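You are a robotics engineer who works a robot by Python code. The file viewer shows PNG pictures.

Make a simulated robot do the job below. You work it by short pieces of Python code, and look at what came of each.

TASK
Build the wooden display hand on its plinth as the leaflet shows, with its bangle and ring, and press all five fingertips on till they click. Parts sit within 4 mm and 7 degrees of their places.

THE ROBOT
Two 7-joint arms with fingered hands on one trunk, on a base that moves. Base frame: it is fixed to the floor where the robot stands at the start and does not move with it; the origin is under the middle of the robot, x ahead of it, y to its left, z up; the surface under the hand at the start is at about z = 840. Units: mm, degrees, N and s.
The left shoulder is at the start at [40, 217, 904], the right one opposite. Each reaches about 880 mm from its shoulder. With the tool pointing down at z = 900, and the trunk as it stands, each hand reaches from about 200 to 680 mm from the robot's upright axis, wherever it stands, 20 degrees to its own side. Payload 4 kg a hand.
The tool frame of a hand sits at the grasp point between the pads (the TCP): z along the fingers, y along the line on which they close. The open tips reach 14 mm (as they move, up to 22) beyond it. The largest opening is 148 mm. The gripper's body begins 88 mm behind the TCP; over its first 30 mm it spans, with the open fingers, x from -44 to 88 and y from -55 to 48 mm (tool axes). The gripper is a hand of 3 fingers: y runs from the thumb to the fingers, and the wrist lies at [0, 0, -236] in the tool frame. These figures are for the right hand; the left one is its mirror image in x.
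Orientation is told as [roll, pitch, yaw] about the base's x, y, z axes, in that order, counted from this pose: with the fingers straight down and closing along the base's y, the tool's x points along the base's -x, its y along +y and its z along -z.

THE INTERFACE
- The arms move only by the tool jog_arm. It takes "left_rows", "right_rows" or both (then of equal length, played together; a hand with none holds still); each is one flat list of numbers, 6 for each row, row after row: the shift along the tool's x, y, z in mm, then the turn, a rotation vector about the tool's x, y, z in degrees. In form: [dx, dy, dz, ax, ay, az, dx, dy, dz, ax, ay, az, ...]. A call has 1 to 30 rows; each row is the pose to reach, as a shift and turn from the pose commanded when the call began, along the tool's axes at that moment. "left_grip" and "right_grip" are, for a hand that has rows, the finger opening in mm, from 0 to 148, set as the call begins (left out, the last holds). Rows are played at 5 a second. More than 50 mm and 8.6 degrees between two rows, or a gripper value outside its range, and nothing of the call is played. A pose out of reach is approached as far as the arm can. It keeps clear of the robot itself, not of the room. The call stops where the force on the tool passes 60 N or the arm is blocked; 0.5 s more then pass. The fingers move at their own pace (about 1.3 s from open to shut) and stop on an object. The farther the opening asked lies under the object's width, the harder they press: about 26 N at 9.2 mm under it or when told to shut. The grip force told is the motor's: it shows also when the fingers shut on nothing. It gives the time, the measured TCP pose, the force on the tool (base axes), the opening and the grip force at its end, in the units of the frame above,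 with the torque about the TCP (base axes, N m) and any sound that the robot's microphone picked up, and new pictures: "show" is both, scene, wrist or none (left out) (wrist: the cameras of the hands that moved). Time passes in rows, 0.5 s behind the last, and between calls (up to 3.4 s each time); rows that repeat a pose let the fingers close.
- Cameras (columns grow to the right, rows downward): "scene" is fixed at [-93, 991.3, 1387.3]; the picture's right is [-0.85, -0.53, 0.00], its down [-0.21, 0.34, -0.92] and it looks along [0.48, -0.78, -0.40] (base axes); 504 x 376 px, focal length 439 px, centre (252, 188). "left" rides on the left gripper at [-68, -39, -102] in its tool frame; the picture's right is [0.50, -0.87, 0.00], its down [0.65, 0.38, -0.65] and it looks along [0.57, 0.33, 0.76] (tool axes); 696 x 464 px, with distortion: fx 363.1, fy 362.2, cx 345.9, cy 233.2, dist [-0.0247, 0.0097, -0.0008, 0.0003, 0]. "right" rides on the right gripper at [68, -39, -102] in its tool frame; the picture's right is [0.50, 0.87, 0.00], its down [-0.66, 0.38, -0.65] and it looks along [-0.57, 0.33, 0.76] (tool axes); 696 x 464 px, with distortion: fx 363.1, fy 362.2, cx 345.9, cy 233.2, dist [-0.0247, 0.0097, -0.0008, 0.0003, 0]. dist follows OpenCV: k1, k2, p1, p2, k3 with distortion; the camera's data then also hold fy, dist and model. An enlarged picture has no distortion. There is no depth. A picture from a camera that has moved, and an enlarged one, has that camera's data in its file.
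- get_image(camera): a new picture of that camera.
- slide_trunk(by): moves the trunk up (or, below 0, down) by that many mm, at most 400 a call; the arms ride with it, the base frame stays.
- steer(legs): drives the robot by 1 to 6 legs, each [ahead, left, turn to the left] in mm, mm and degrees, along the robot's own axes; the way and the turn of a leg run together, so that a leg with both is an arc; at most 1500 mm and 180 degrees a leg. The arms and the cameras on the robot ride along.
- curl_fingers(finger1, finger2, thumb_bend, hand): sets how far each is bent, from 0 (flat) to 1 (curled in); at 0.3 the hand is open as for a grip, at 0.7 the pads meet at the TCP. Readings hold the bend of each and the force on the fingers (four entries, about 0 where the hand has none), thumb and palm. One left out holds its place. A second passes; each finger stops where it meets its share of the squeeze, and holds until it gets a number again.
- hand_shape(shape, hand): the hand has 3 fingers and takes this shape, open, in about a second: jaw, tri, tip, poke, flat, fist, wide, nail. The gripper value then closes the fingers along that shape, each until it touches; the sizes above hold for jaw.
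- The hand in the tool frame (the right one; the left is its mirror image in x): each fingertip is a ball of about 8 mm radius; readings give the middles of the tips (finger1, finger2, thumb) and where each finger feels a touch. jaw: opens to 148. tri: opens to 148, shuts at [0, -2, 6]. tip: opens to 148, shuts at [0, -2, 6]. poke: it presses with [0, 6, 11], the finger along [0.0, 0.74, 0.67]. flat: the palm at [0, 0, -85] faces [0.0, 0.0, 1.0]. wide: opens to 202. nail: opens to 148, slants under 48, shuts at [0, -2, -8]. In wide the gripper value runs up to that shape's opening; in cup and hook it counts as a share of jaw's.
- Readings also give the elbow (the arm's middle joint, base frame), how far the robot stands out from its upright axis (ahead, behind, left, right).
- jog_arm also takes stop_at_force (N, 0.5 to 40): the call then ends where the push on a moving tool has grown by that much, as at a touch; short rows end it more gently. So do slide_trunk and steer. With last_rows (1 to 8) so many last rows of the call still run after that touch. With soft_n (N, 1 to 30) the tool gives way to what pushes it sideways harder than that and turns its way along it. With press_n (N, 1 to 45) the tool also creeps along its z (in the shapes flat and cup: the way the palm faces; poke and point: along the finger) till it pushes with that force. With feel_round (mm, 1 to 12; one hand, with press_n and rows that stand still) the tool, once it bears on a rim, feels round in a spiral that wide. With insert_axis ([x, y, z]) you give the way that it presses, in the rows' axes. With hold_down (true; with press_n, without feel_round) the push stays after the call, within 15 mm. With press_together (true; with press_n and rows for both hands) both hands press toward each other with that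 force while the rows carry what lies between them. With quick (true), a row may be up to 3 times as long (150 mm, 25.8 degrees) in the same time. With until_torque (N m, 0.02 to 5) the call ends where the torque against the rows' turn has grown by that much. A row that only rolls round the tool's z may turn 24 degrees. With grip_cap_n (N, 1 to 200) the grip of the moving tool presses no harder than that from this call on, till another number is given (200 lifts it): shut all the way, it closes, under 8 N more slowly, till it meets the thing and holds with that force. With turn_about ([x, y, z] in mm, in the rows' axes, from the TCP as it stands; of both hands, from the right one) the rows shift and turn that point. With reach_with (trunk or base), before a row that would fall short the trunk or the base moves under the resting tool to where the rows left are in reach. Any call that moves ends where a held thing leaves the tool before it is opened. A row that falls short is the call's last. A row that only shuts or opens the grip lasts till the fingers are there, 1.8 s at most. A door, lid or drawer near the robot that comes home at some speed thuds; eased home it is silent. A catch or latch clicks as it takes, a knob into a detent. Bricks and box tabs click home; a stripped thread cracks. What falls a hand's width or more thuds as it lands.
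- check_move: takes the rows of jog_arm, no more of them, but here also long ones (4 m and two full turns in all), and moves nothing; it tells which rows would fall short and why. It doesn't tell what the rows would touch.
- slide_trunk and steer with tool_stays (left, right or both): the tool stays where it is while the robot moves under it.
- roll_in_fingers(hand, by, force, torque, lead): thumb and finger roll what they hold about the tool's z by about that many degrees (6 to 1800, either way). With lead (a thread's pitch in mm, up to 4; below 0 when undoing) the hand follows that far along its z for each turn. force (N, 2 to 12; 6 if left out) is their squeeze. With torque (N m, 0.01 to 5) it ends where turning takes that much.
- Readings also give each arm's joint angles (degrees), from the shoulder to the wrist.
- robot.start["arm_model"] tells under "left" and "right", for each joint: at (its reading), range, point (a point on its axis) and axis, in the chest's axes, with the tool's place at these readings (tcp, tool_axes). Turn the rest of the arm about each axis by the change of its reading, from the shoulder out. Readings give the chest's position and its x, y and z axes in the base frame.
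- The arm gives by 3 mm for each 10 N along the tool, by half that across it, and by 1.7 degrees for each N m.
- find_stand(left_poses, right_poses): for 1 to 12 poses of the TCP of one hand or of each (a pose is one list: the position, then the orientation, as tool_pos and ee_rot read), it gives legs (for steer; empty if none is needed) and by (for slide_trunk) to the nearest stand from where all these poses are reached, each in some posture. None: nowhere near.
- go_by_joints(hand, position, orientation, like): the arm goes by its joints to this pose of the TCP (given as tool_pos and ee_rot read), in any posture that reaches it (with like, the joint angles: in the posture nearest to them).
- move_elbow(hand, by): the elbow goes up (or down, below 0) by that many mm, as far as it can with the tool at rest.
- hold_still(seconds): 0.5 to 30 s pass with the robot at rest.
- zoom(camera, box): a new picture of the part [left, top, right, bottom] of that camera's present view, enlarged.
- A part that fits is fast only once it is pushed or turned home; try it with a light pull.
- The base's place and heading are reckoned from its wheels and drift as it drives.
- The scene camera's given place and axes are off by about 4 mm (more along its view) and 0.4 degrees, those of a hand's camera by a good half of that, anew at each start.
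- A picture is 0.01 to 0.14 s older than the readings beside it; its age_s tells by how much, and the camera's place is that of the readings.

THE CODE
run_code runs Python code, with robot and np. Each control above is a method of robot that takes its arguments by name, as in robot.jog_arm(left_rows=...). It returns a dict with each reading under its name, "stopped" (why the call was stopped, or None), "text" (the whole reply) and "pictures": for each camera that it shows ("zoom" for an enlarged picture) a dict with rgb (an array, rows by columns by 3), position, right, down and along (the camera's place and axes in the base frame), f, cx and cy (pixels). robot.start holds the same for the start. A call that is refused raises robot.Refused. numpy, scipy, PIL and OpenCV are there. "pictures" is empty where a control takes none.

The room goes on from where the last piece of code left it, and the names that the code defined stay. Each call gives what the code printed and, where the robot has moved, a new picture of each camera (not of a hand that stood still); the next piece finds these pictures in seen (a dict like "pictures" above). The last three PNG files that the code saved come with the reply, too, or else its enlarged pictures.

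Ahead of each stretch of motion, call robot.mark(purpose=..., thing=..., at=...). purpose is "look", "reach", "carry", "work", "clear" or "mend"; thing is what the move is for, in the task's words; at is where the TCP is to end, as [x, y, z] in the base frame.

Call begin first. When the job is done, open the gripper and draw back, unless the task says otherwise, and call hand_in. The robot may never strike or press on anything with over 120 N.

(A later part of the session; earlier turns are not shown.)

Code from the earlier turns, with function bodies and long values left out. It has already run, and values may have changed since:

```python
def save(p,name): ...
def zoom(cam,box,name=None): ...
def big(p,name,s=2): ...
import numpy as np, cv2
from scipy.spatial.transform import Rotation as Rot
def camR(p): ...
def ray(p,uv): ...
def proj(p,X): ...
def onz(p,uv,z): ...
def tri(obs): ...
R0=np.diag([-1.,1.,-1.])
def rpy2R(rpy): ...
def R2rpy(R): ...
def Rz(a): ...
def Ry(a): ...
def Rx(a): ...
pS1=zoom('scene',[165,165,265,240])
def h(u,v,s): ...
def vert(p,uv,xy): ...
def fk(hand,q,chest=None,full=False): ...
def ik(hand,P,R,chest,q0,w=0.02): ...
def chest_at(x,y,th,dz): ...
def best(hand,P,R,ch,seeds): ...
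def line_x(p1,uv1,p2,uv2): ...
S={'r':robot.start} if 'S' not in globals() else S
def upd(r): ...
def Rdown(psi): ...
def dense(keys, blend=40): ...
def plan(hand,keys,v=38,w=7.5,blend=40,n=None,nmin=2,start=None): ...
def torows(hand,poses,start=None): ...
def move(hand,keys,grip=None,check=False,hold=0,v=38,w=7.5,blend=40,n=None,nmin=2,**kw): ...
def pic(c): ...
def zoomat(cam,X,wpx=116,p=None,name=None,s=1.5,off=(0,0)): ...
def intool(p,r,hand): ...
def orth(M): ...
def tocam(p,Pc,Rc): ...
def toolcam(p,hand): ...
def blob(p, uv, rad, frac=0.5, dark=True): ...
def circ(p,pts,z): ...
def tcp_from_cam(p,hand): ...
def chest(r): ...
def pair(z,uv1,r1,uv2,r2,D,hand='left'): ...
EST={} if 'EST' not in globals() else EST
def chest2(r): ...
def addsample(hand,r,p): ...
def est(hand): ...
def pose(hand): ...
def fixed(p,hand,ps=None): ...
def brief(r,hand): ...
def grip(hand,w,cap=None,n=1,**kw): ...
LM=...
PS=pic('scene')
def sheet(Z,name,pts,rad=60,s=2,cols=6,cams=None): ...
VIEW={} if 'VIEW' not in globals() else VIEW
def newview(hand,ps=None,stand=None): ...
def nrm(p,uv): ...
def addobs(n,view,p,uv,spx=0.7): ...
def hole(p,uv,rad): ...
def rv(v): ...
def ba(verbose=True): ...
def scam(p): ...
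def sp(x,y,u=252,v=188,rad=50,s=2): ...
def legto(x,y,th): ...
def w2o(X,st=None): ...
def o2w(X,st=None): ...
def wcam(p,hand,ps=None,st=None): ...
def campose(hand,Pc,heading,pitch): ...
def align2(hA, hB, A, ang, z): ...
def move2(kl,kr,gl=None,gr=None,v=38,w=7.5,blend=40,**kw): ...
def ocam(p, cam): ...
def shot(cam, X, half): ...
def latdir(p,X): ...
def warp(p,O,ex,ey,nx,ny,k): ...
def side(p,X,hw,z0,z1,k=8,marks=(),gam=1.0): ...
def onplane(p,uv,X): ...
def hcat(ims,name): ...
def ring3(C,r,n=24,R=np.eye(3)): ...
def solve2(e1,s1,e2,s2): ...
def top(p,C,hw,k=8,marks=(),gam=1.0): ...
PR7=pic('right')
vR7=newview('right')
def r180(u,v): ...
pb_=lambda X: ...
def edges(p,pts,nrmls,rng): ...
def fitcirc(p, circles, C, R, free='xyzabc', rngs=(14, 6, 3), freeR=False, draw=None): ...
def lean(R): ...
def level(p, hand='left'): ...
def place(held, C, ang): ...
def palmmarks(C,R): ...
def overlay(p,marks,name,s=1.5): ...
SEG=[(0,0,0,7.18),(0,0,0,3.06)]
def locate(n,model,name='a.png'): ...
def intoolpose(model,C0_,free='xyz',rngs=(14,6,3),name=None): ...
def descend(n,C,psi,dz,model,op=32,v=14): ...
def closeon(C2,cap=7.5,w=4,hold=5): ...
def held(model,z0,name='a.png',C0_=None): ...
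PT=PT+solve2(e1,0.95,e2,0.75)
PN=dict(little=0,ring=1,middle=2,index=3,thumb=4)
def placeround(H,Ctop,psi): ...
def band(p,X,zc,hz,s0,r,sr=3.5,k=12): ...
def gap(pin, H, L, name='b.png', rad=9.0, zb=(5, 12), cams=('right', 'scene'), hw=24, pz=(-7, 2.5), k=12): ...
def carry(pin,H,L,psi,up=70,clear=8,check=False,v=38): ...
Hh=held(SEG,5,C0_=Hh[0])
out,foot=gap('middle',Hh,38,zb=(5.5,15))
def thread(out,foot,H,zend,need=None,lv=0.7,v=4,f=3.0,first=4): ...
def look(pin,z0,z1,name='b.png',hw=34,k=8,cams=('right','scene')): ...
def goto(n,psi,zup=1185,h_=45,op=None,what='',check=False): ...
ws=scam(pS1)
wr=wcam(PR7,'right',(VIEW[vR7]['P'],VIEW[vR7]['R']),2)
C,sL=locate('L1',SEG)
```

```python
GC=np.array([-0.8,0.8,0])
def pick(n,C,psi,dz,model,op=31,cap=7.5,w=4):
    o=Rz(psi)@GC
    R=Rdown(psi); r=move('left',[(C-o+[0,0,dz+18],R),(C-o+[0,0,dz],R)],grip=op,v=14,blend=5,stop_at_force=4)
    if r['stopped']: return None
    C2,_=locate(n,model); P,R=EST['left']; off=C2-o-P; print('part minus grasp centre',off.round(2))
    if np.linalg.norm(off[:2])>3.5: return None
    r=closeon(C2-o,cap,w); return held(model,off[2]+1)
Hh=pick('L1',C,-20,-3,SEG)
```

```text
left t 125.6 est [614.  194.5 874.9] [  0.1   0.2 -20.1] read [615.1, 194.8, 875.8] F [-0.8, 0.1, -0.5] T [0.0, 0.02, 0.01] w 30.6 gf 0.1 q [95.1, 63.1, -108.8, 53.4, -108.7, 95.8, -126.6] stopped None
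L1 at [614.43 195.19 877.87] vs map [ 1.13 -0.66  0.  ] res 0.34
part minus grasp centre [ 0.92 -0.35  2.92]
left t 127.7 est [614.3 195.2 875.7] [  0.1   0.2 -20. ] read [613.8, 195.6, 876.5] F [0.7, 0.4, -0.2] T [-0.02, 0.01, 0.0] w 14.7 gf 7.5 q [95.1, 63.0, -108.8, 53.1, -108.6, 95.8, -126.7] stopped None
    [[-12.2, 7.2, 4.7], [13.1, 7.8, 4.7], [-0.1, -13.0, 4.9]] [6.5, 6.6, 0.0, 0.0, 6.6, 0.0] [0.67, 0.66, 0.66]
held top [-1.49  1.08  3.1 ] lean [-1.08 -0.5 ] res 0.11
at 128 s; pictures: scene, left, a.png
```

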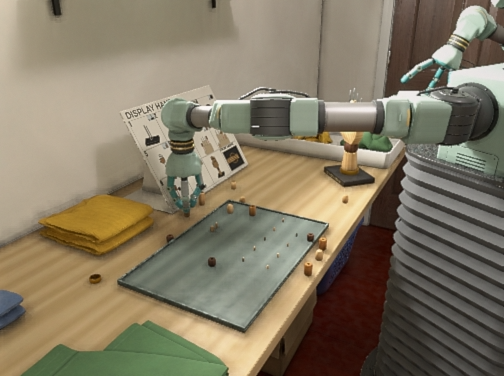

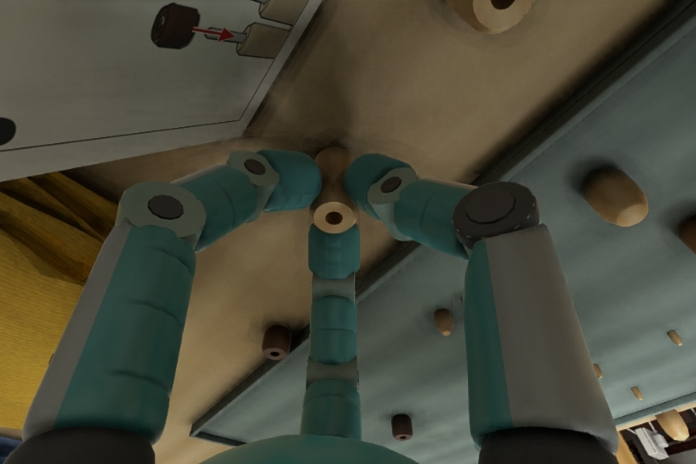

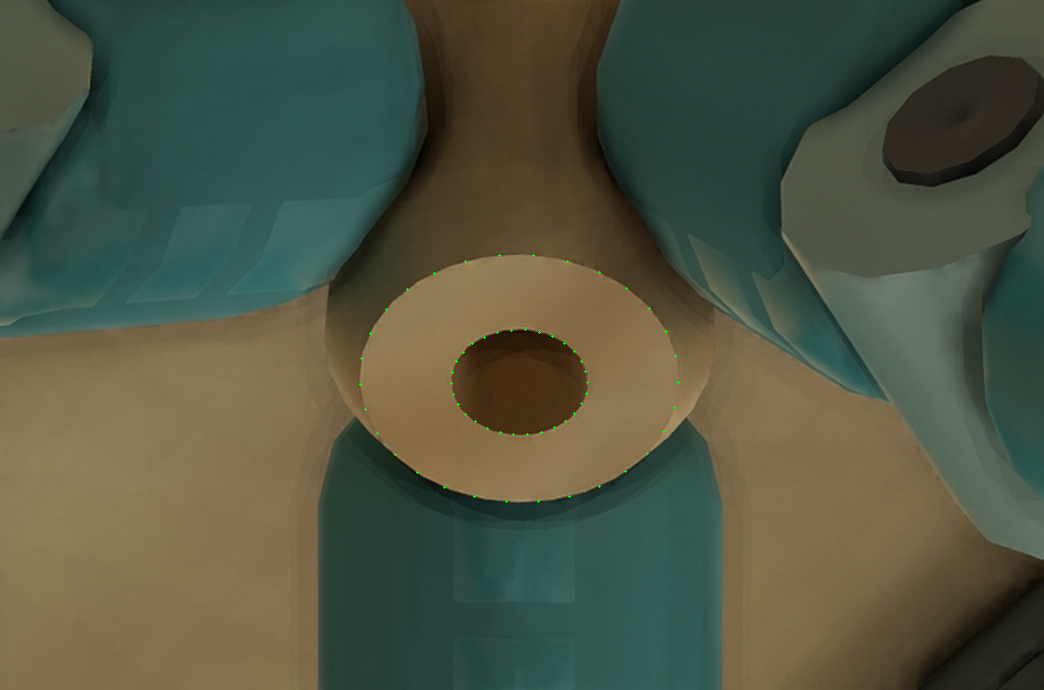

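```python
GC=np.array([-1.3,1.1,0])
robot.mark(purpose='carry',thing='long segment for the ring finger',at=[float(PT[1][0]),float(PT[1][1]),1124])
r=carry('ring',Hh,38,-10)
Hh=held(SEG,5,C0_=Hh[0])
out,foot=gap('ring',Hh,38,zb=(6.5,12))
```

```text
left t 133.3 est [ 336.8 -282.5 1157.5] [ -0.4   1.1 -10.1] read [337.6, -283.0, 1157.0] F [0.4, -0.1, 0.0] T [0.01, 0.03, -0.01] w 14.4 gf 7.4 q [119.0, 21.6, -85.4, 94.4, -105.9, 127.5, -44.8] stopped None
   elbow [360.9, -14.1, 1322.5] [5.6, 5.8, 0.1, 0.1, 6.6, 0.1] aim [ 337.1 -282.3 1158.9]
held top [-1.08  1.01  3.1 ] lean [ 0.12 -0.16] res 0.13
right pin -0.38 (r 2.45) part [-0.09  0.03] r [8.9 8.9] model -0.29 need -0.29
scene pin -0.10 (r 2.25) part [1.3  1.48] r [8.85 8.8 ] model 0.78 need -1.40
foot [ 335.2 -281.3 1122.6] over tip by 6.6 lean [ 1.23 -0.01]
at 133 s; pictures: scene, left, a.png, b.png
```

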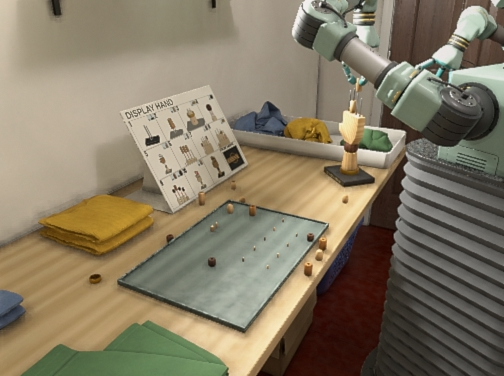

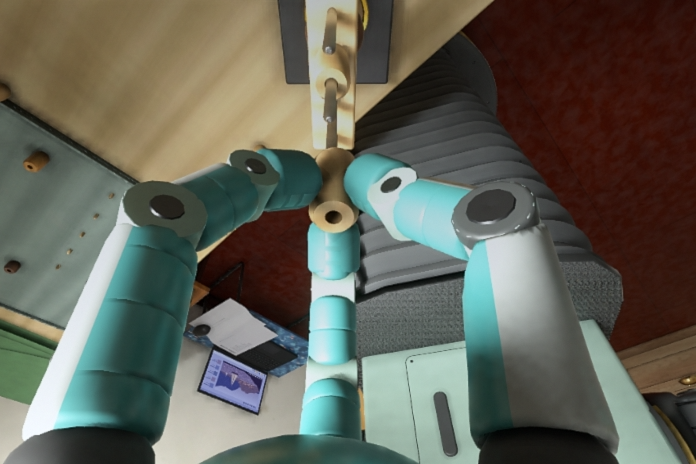

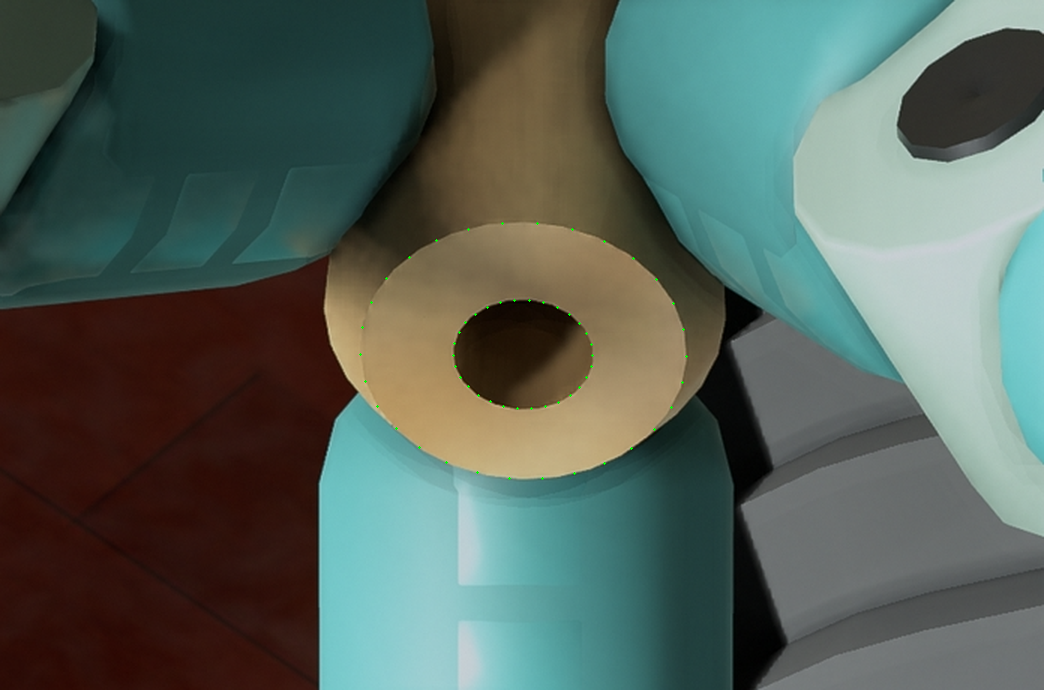

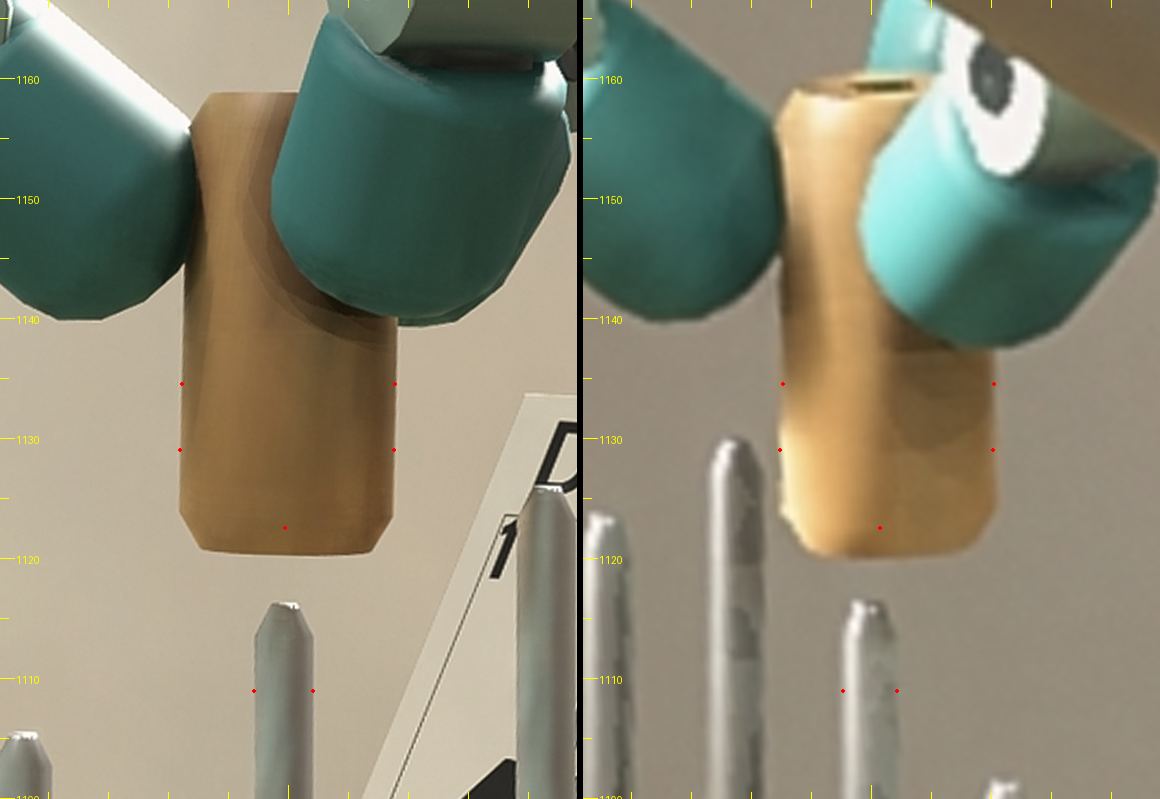

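```python
GC=np.array([-1.0,0.8,0])
r=thread(out,foot,Hh,1124.5,need=[-0.22,-1.45],first=2.5)
look('ring',1075,1150,name='a.png')
```

```text
shift [0.99 1.6  0.  ]
left t 135.8 est [ 337.5 -280.8 1126.3] [ -0.3   0.4 -10. ] read [338.8, -281.5, 1125.6] F [0.2, 0.4, -0.6] T [-0.02, 0.01, 0.03] w 14.9 gf 7.7 q [115.4, 22.8, -85.1, 99.1, -107.4, 124.2, -40.2] stopped None
at 136 s; pictures: scene, left, a.png
```

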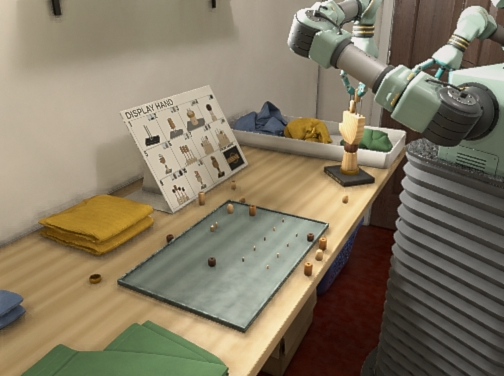

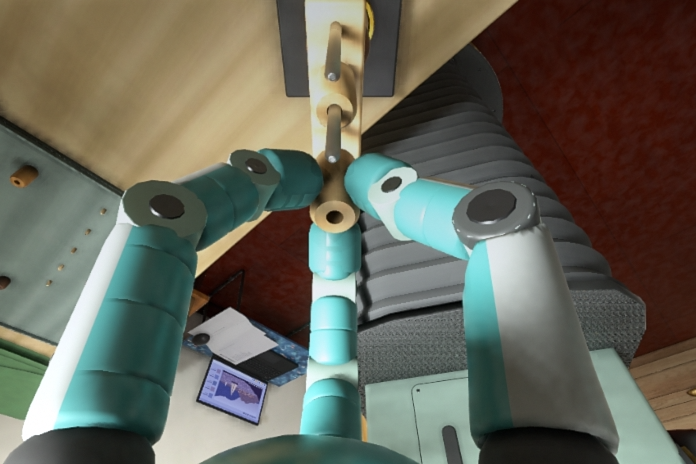

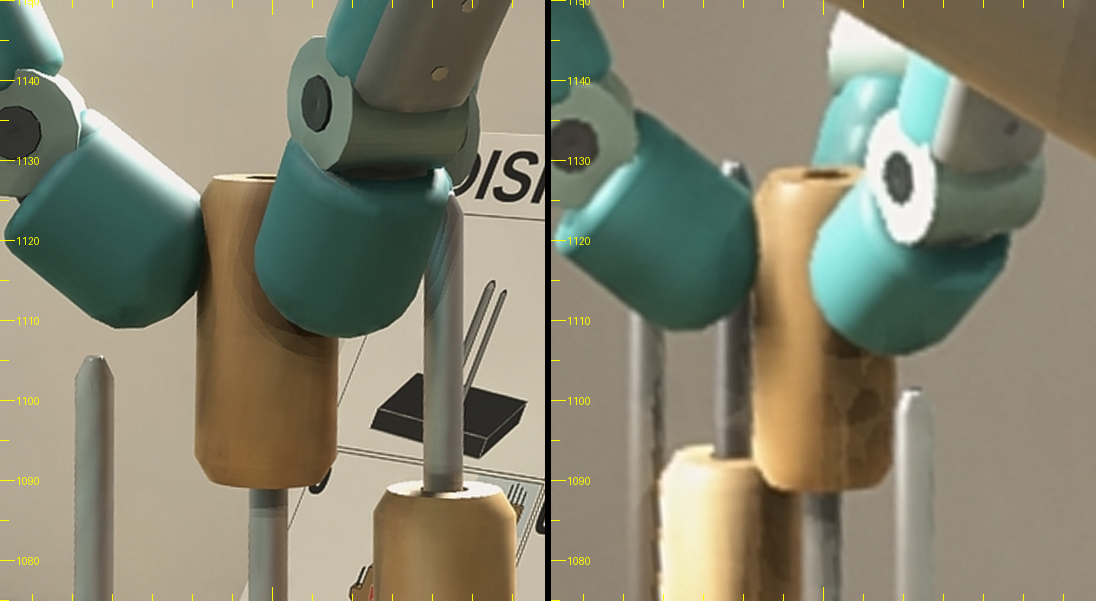

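```python
robot.mark(purpose='clear',thing='long segment for the ring finger',at=[337,-281,1180])
r=grip('left',34)
look('ring',1040,1150,k=6)
r=goto('L2',-52,what='long finger segment')
C,sL=locate('L2',SEG)
```

```text
left t 137.1 est [ 337.4 -281.3 1126.3] [ -0.3   0.4 -10.1] read [338.8, -281.7, 1125.5] F [-0.5, 0.3, -0.6] T [0.0, 0.01, 0.0] w 34.8 gf 0.1 q [115.4, 22.7, -85.1, 99.0, -107.4, 124.2, -40.3] stopped None
   tips [[-21.2, 11.8, 4.6], [20.7, 12.4, 4.9], [0.0, -24.9, 6.1]] [0.0, 0.1, 0.0, 0.0, 0.1, 0.1] [0.61, 0.61, 0.61]
left t 142.2 est [624.9 120.4 922.4] [  0.3   0.1 -52.1] read [625.0, 120.4, 922.8] F [0.2, -0.3, 0.0] T [0.0, 0.01, -0.02] w 35.2 gf 0.1 q [102.9, 57.6, -113.0, 58.3, -109.0, 100.1, -150.8] stopped None
   elbow [352.3, 196.8, 1186.4]
L2 at [625.71 117.96 877.86] vs map [ 1.49 -0.31  0.  ] res 0.21
at 142 s; pictures: scene, left, b.png, a.png
```

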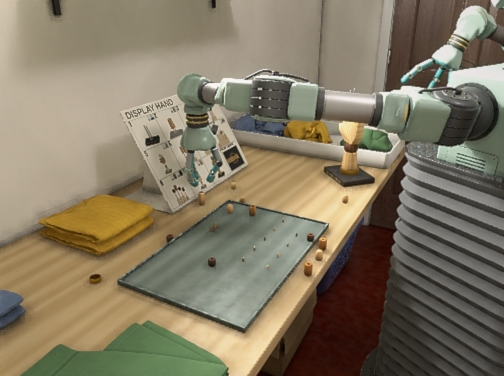

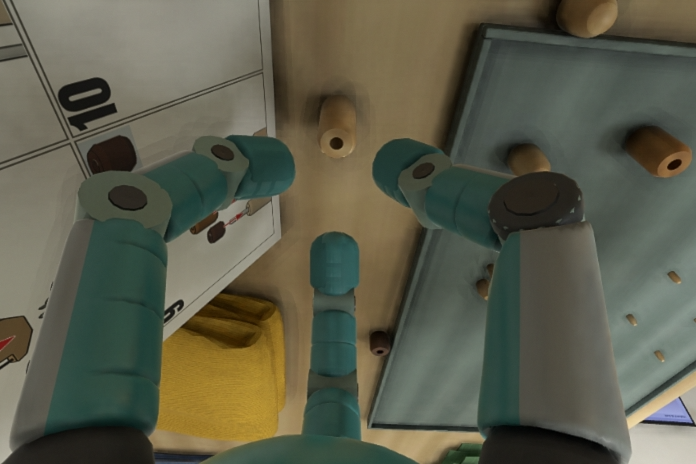

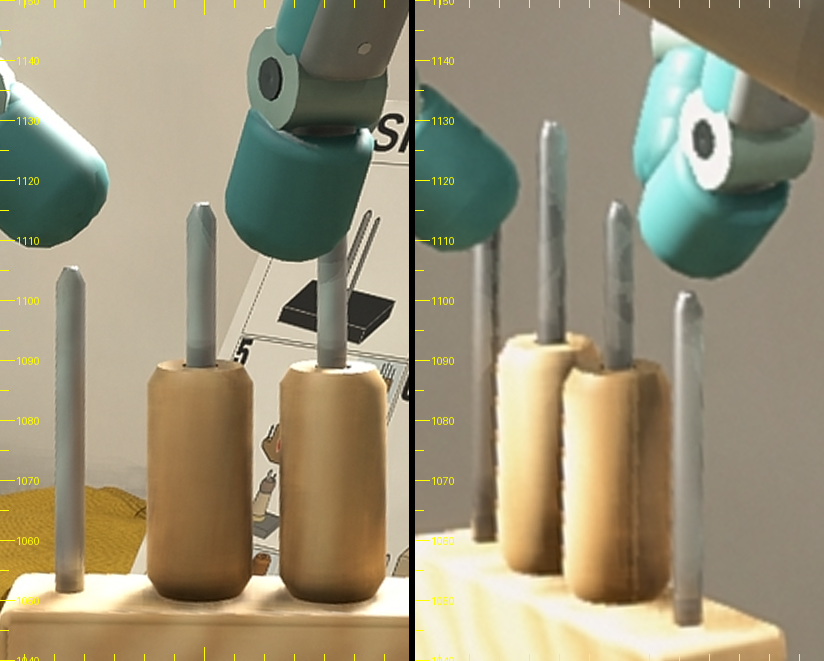

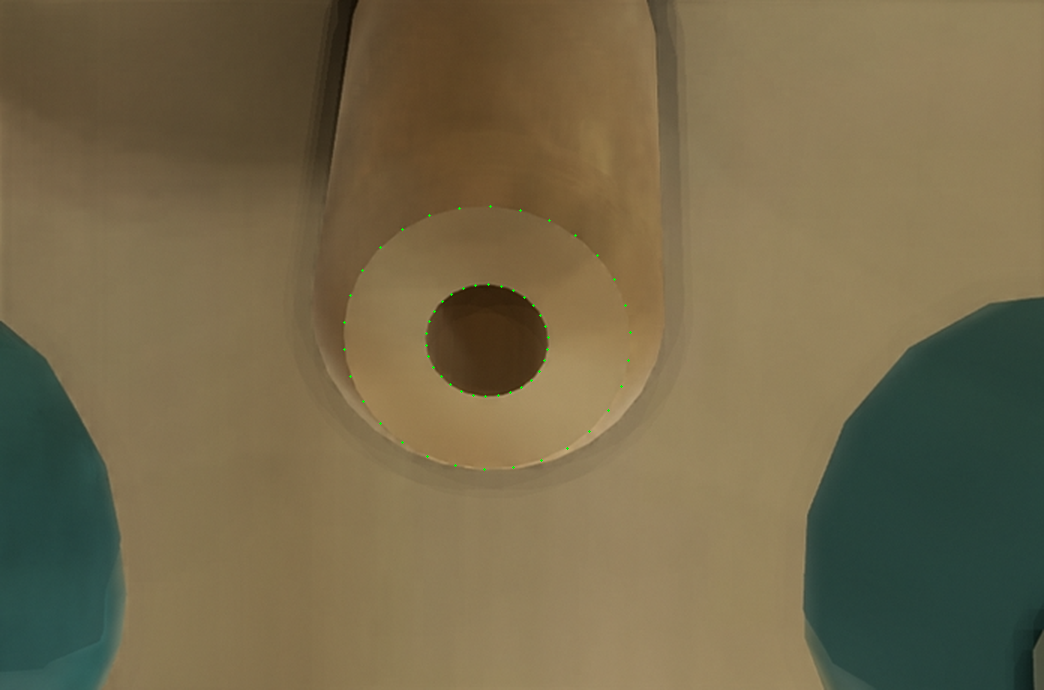

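```python
Hh=pick('L2',C,-52,-3,SEG)
def good(H):
    ff=S['r']['left_finger forces']; return H is not None and min(ff[0],ff[1],ff[4])>3 and np.abs(lean(H[1])).max()<5
def relax(H,k=0.4):
    # the part rights itself in the fingers once it is off the table
    z=H[1][:,2]; return (H[0]-[0,0,1.5],Rot.from_rotvec(k*np.cross([0,0,1.],z)).as_matrix())
if good(Hh):
    robot.mark(purpose='carry',thing='long segment for the index finger',at=[float(PT[3][0]),float(PT[3][1]),1087])
    r=carry('index',relax(Hh),38,-70)
    Hh=held(SEG,5,C0_=Hh[0]); Hh=(Hh[0]-[-0.9,0.55,1.5],Hh[1])
    out,foot=gap('index',Hh,38,zb=(6.5,12))
```

```text
left t 144.7 est [625.8 116.2 876.9] [ -0.4  -0.3 -52.1] read [625.9, 116.3, 877.7] F [-0.2, 0.7, -0.2] T [-0.01, -0.03, 0.03] w 30.5 gf 0.1 q [96.2, 57.0, -110.8, 57.0, -106.4, 94.0, -148.7] stopped None
L2 at [625.66 118.8  877.86] vs map [1.44 0.54 0.  ] res 0.1
part minus grasp centre [-0.17  1.32  1.01]
left t 146.1 est [626.1 117.  876.2] [ -0.3  -0.3 -52.1] read [626.4, 116.9, 876.6] F [0.8, 0.5, -0.1] T [-0.01, 0.02, 0.02] w 14.6 gf 7.9 q [96.1, 57.0, -110.7, 56.9, -106.4, 93.9, -148.7] stopped None
    [[-13.2, 7.5, 4.8], [13.0, 7.1, 5.3], [0.7, -13.1, 4.6]] [7.0, 5.9, 0.1, 0.0, 6.1, 0.1] [0.67, 0.67, 0.66]
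held top [0.66 1.61 3.62] lean [2.84 0.91] res 0.12
left t 151.5 est [ 367.2 -310.7 1157.4] [  0.2  -1.1 -70. ] read [367.3, -311.1, 1156.8] F [-0.2, 0.0, 0.5] T [-0.01, 0.01, 0.02] w 14.5 gf 7.5 q [122.2, 18.0, -93.1, 86.0, -102.2, 120.9, -108.5] stopped None
   elbow [344.9, -31.7, 1338.0] [7.1, 5.4, 0.1, 0.0, 5.7, 0.0] aim [ 367.6 -308.9 1159.9]
held top [1.11 1.85 3.65] lean [2.81 0.72] res 0.15
right pin -0.46 (r 2.45) part [-0.69 -0.43] r [9.  8.9] model 0.89 need 0.23
scene pin 0.08 (r 2.25) part [2.25 2.27] r [8.85 8.95] model 1.57 need -2.17
foot [ 368.4 -311.1 1121.6] over tip by 5.6 lean [ 1.05 -1.42]
at 152 s; pictures: scene, left, a.png, b.png
```

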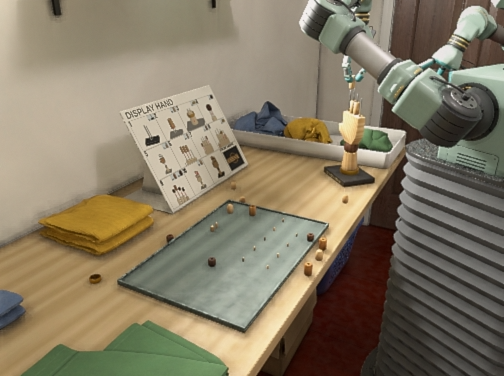

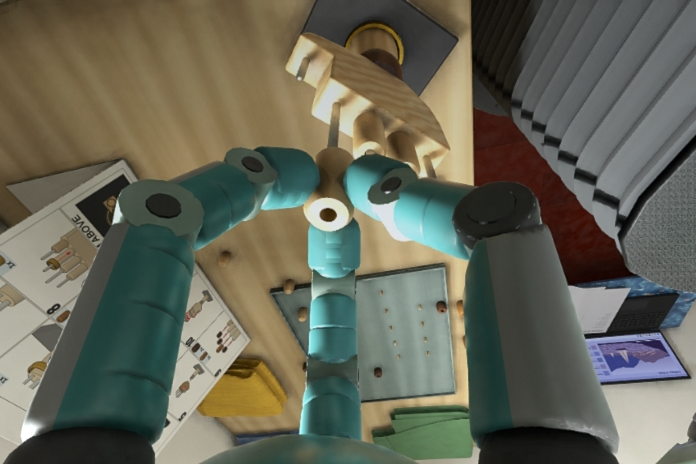

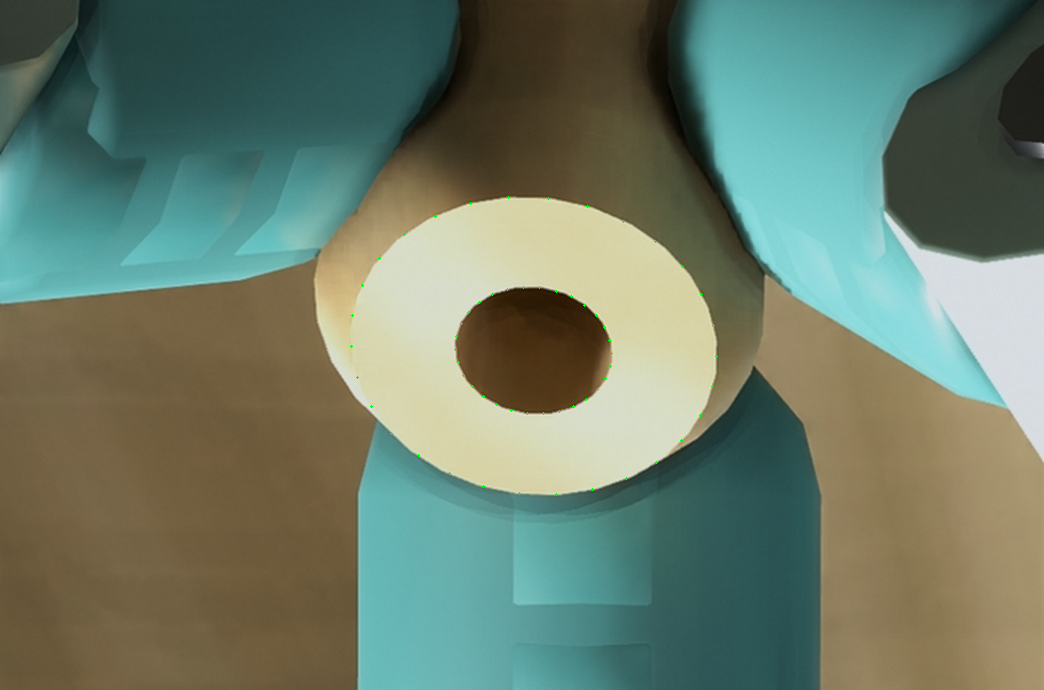

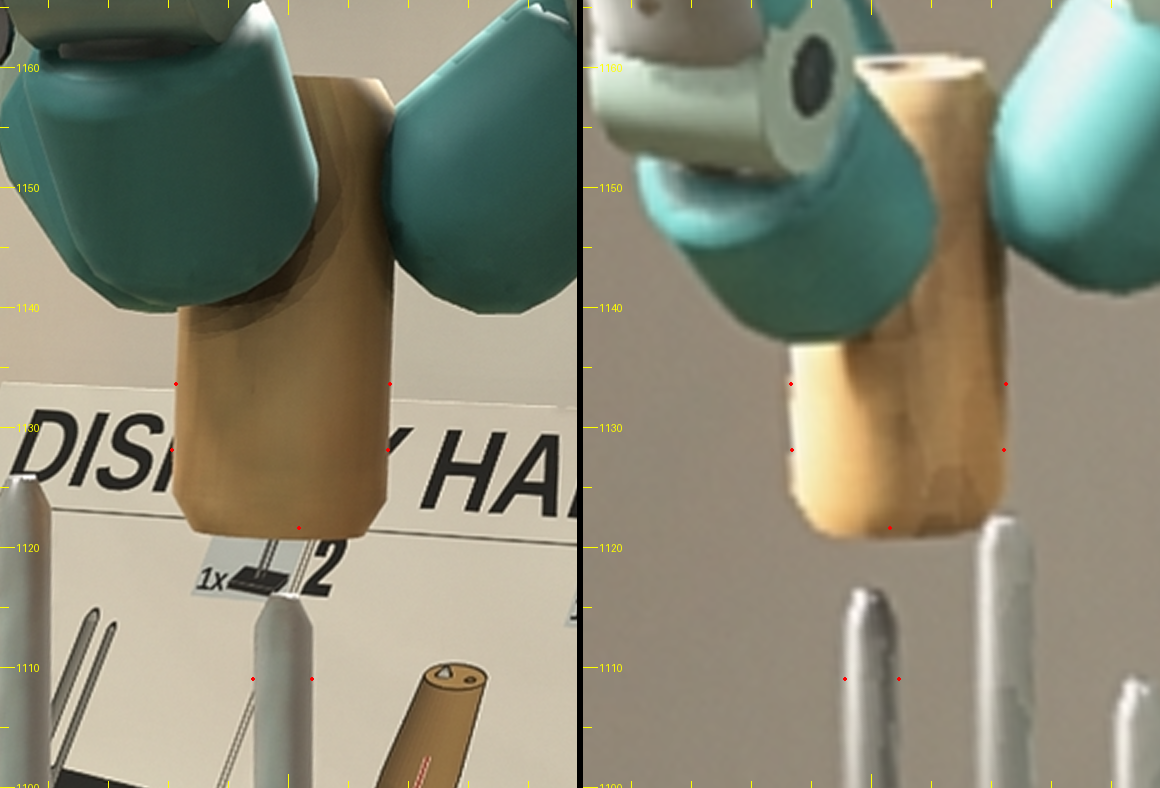

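```python
r=thread(out,foot,Hh,1101,need=[0.4,-2.15],first=2.5,lv=0.9,v=5)
look('index',1045,1135,name='a.png',k=7)
```

```text
shift [1.83 1.27 0.  ]
left t 154.8 est [ 369.1 -308.3 1100.3] [  0.6  -2.6 -70. ] read [369.4, -308.6, 1099.5] F [-1.2, -0.3, 0.4] T [0.0, 0.03, -0.02] w 13.7 gf 7.1 q [115.8, 20.9, -92.2, 94.5, -104.9, 113.8, -99.9] stopped None
at 155 s; pictures: scene, left, a.png
```

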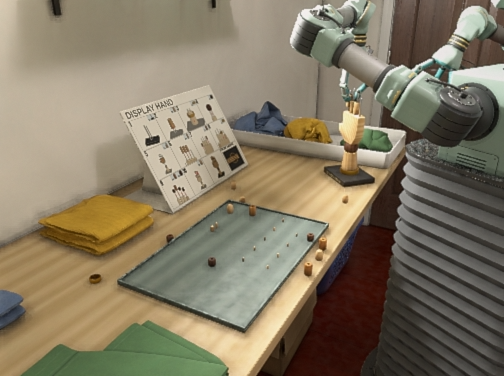

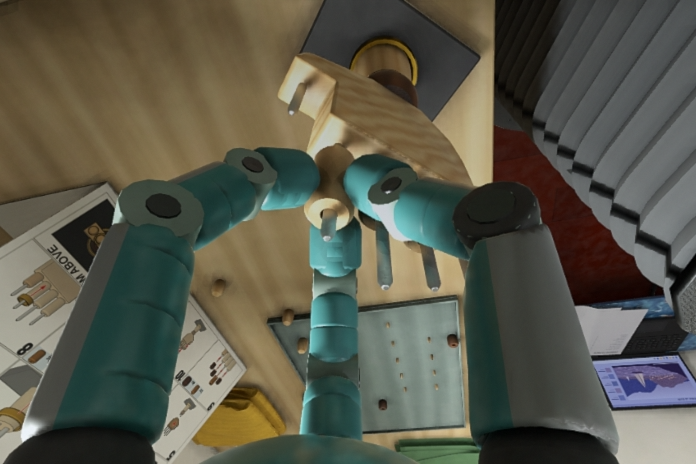

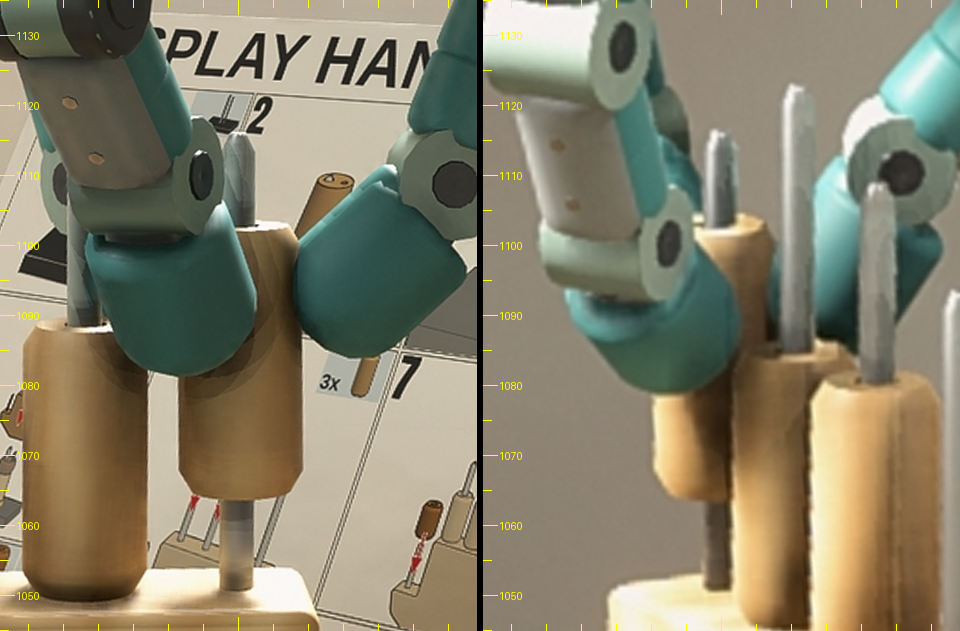

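```python
robot.mark(purpose='clear',thing='long segment for the index finger',at=[369,-308,1180])
r=grip('left',34)
look('middle',1040,1135,k=6,hw=45)
r=goto('M1',-35,what='medium finger segment')
C,sL=locate('M1',SEG)
```

```text
left t 156.0 est [ 369.1 -308.3 1100.3] [  0.6  -2.6 -70. ] read [369.3, -308.6, 1099.4] F [0.6, -0.3, -0.1] T [0.01, 0.02, 0.03] w 33.9 gf 0.0 q [115.8, 20.9, -92.2, 94.5, -104.9, 113.8, -99.9] stopped None
   tips [[-20.9, 12.4, 5.9], [22.0, 11.8, 6.4], [-0.2, -24.0, 6.6]] [0.0, 0.1, 0.0, 0.0, 0.0, 0.0] [0.61, 0.61, 0.61]
left t 161.0 est [461.4 108.  921.4] [  0.3  -0.1 -34.9] read [462.8, 107.4, 921.8] F [-0.5, -0.7, -0.3] T [0.01, 0.0, 0.0] w 34.4 gf 0.2 q [110.4, 80.1, -111.8, 108.3, -121.1, 105.6, -107.3] stopped None
   elbow [257.1, 301.6, 1174.0]
M1 at [461.69 108.23 872.99] vs map [-0.06  0.61  0.  ] res 0.11
at 161 s; pictures: scene, left, b.png, a.png
```

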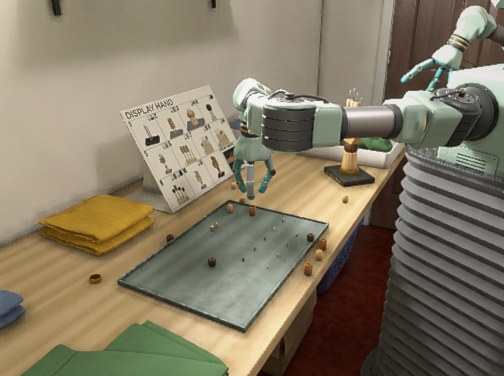

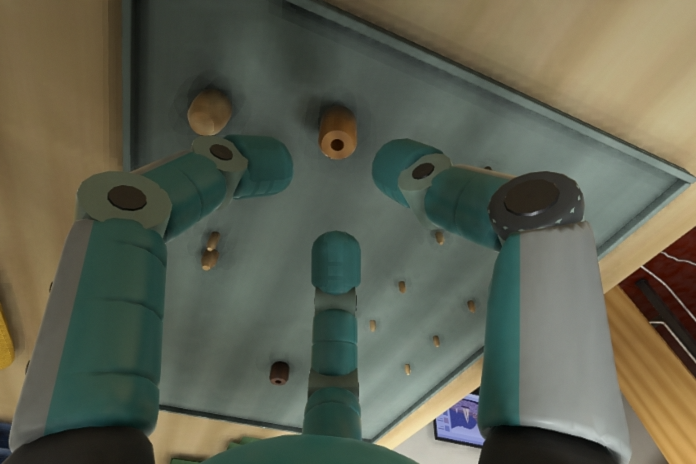

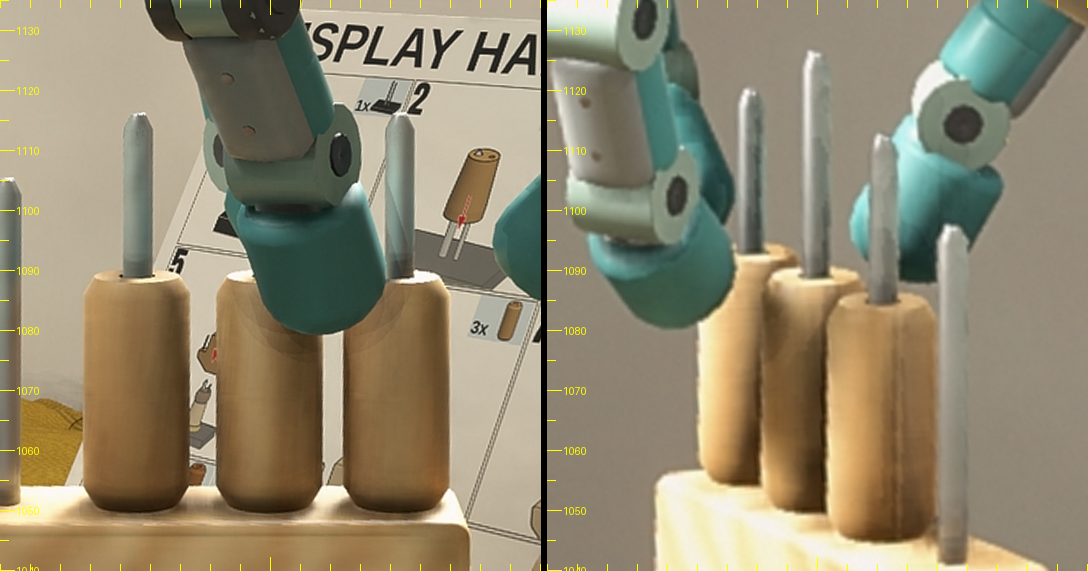

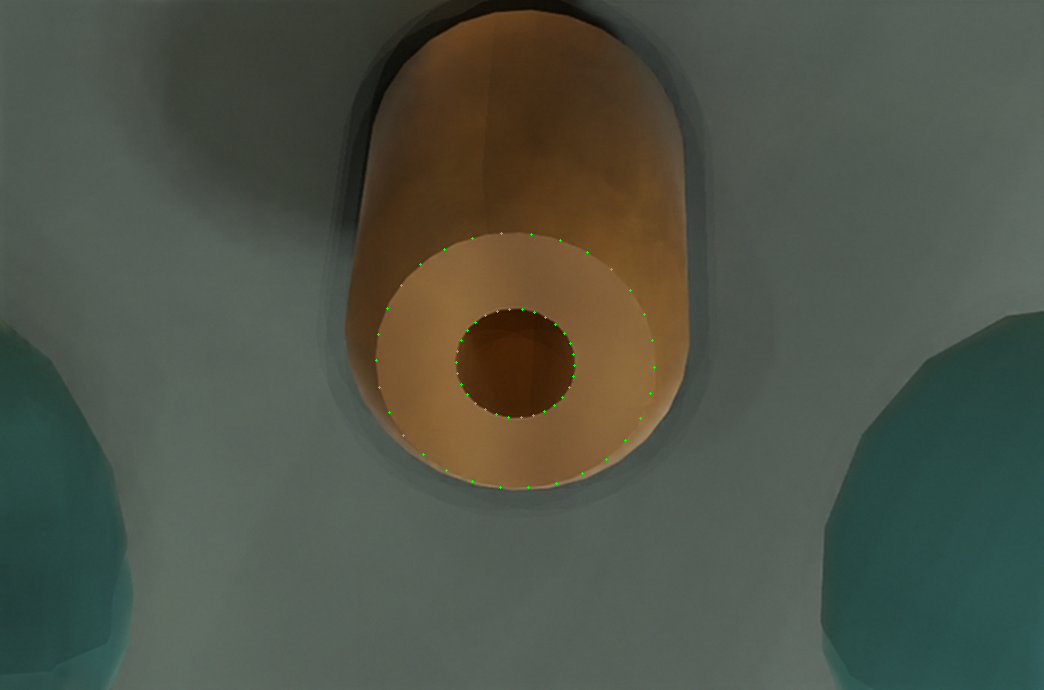

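```python
GC=np.array([-0.7,0.8,0])
def fixH(H): return (H[0]-[-0.9,0.55,1.5],H[1])
Hh=pick('M1',C,-35,-1.5,SEG)
if good(Hh):
    robot.mark(purpose='carry',thing='medium segment for the little finger',at=[float(PT[0][0]),float(PT[0][1]),1100])
    r=carry('little',relax(Hh,0.7),27,-10,clear=9)
    Hh=fixH(held(SEG,5,C0_=Hh[0]))
    out,foot=gap('little',Hh,27,zb=(5,7))
```

```text
left t 163.8 est [462.1 106.3 870.4] [ -0.2   0.1 -34.9] read [462.1, 105.2, 871.1] F [-0.6, 0.4, -0.3] T [0.02, -0.02, 0.01] w 29.5 gf 0.0 q [102.8, 79.4, -112.7, 107.3, -119.5, 95.3, -102.7] stopped None
M1 at [462.35 107.76 872.99] vs map [0.6  0.14 0.  ] res 0.16
part minus grasp centre [0.41 0.44 2.54]
left t 165.9 est [462.2 107.2 870.8] [ -0.2   0.1 -34.9] read [462.8, 107.3, 870.8] F [-0.1, 1.0, 0.6] T [-0.01, 0.02, -0.02] w 11.9 gf 7.9 q [102.8, 79.5, -112.7, 107.4, -119.6, 95.4, -102.8] stopped None
    [[-12.6, 6.9, 5.9], [12.9, 6.8, 5.9], [0.0, -14.5, 5.8]] [7.0, 7.1, 0.1, 0.0, 7.5, 0.0] [0.66, 0.67, 0.67]
held top [-0.11  0.86  2.88] lean [ 0.58 -0.49] res 0.13
left t 170.6 est [ 318.1 -270.2 1137.4] [-0.6 -0.6 -9.9] read [318.1, -270.1, 1136.7] F [0.8, 0.1, 0.0] T [-0.01, 0.01, -0.02] w 11.8 gf 7.9 q [118.5, 23.9, -84.9, 103.2, -103.8, 122.8, -36.2] stopped None
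   elbow [361.4, 2.4, 1315.1] [6.7, 5.7, 0.0, 0.0, 8.0, 0.0] aim [ 319.2 -267.8 1139.6]
held top [0.46 0.38 2.92] lean [ 0.76 -0.75] res 0.1
right pin -0.28 (r 2.45) part [0.1  0.12] r [8.95 8.95] model 2.16 need -0.38
scene pin -0.22 (r 2.30) part [ 2.5  -2.52] r [8.8  9.25] model 0.98 need -2.72
foot [ 319.3 -270.5 1111.8] over tip by 6.8 lean [ 0.15 -0.21]
at 171 s; pictures: scene, left, a.png, b.png
```

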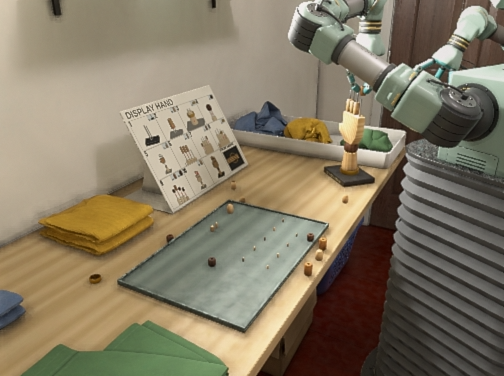

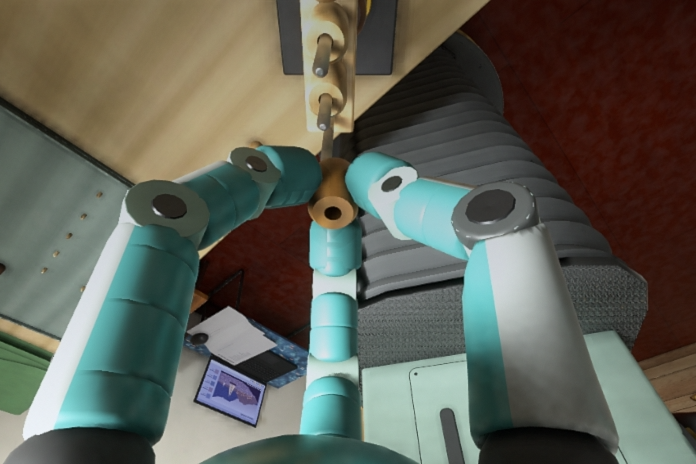

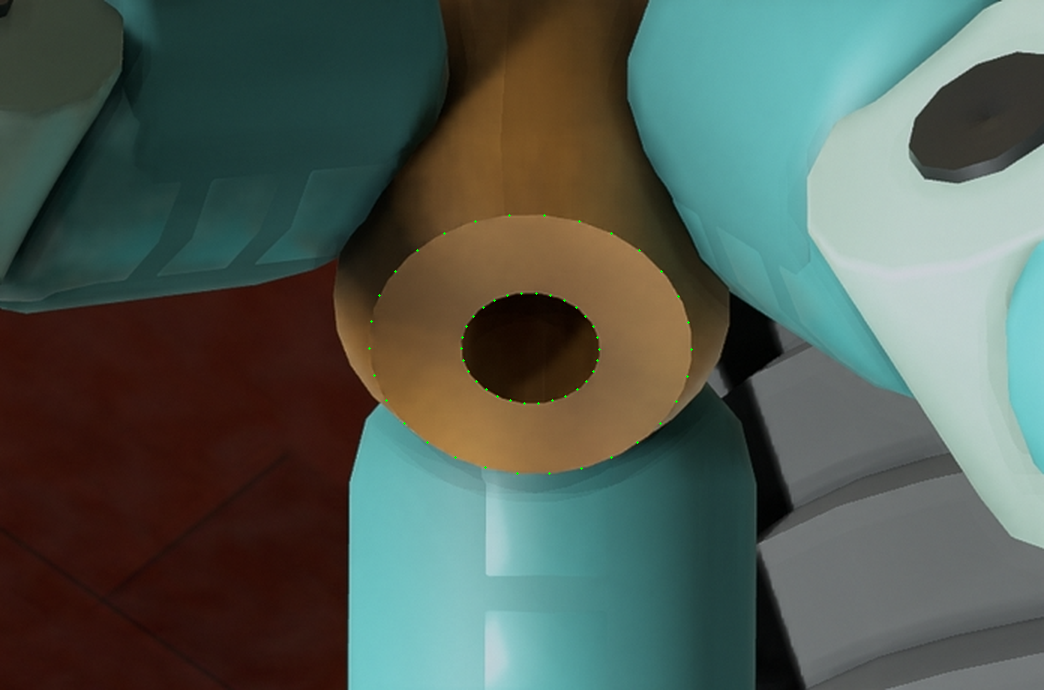

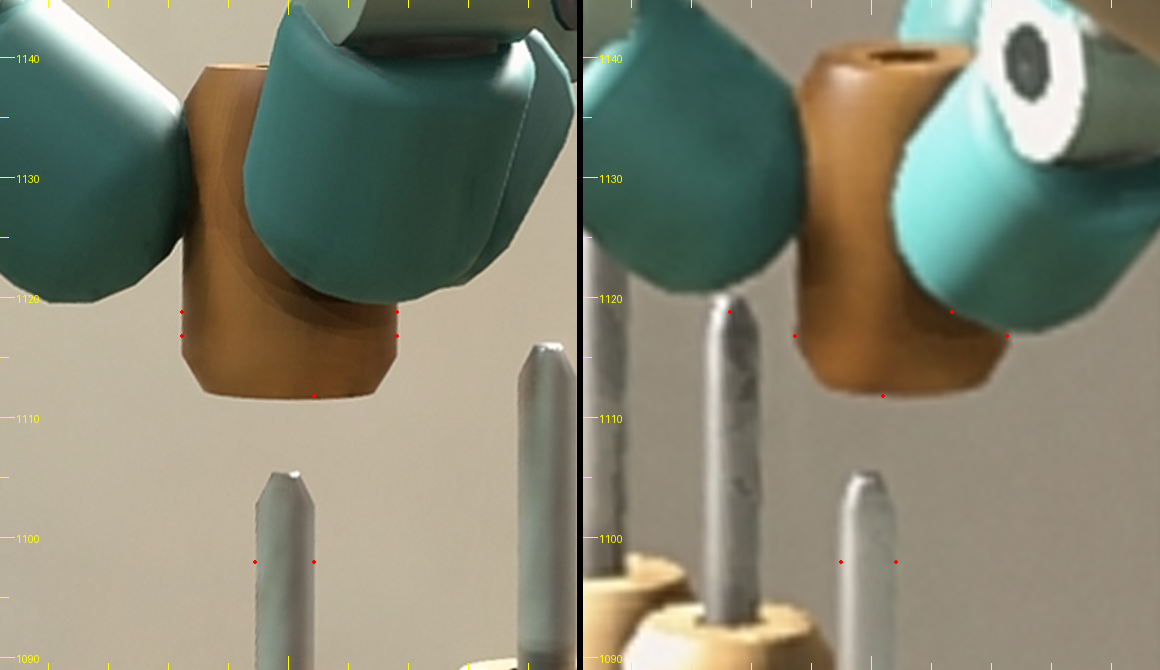

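```python
def fixH(H): return (H[0]-[0,0,1.3],H[1])
r=thread(out,foot,Hh,1100,need=[-0.38,-2.85],first=3,v=4)
look('little',1045,1135,name='a.png',k=7)
```

```text
shift [1.9  3.34 0.  ]
left t 173.4 est [ 321.2 -264.4 1101.6] [-0.5 -0.6 -9.8] read [320.5, -265.1, 1102.6] F [0.0, 0.2, -0.4] T [0.01, 0.0, 0.02] w 11.9 gf 7.5 q [114.4, 25.6, -85.5, 107.7, -105.7, 119.4, -32.4] stopped None
at 173 s; pictures: scene, left, a.png
```

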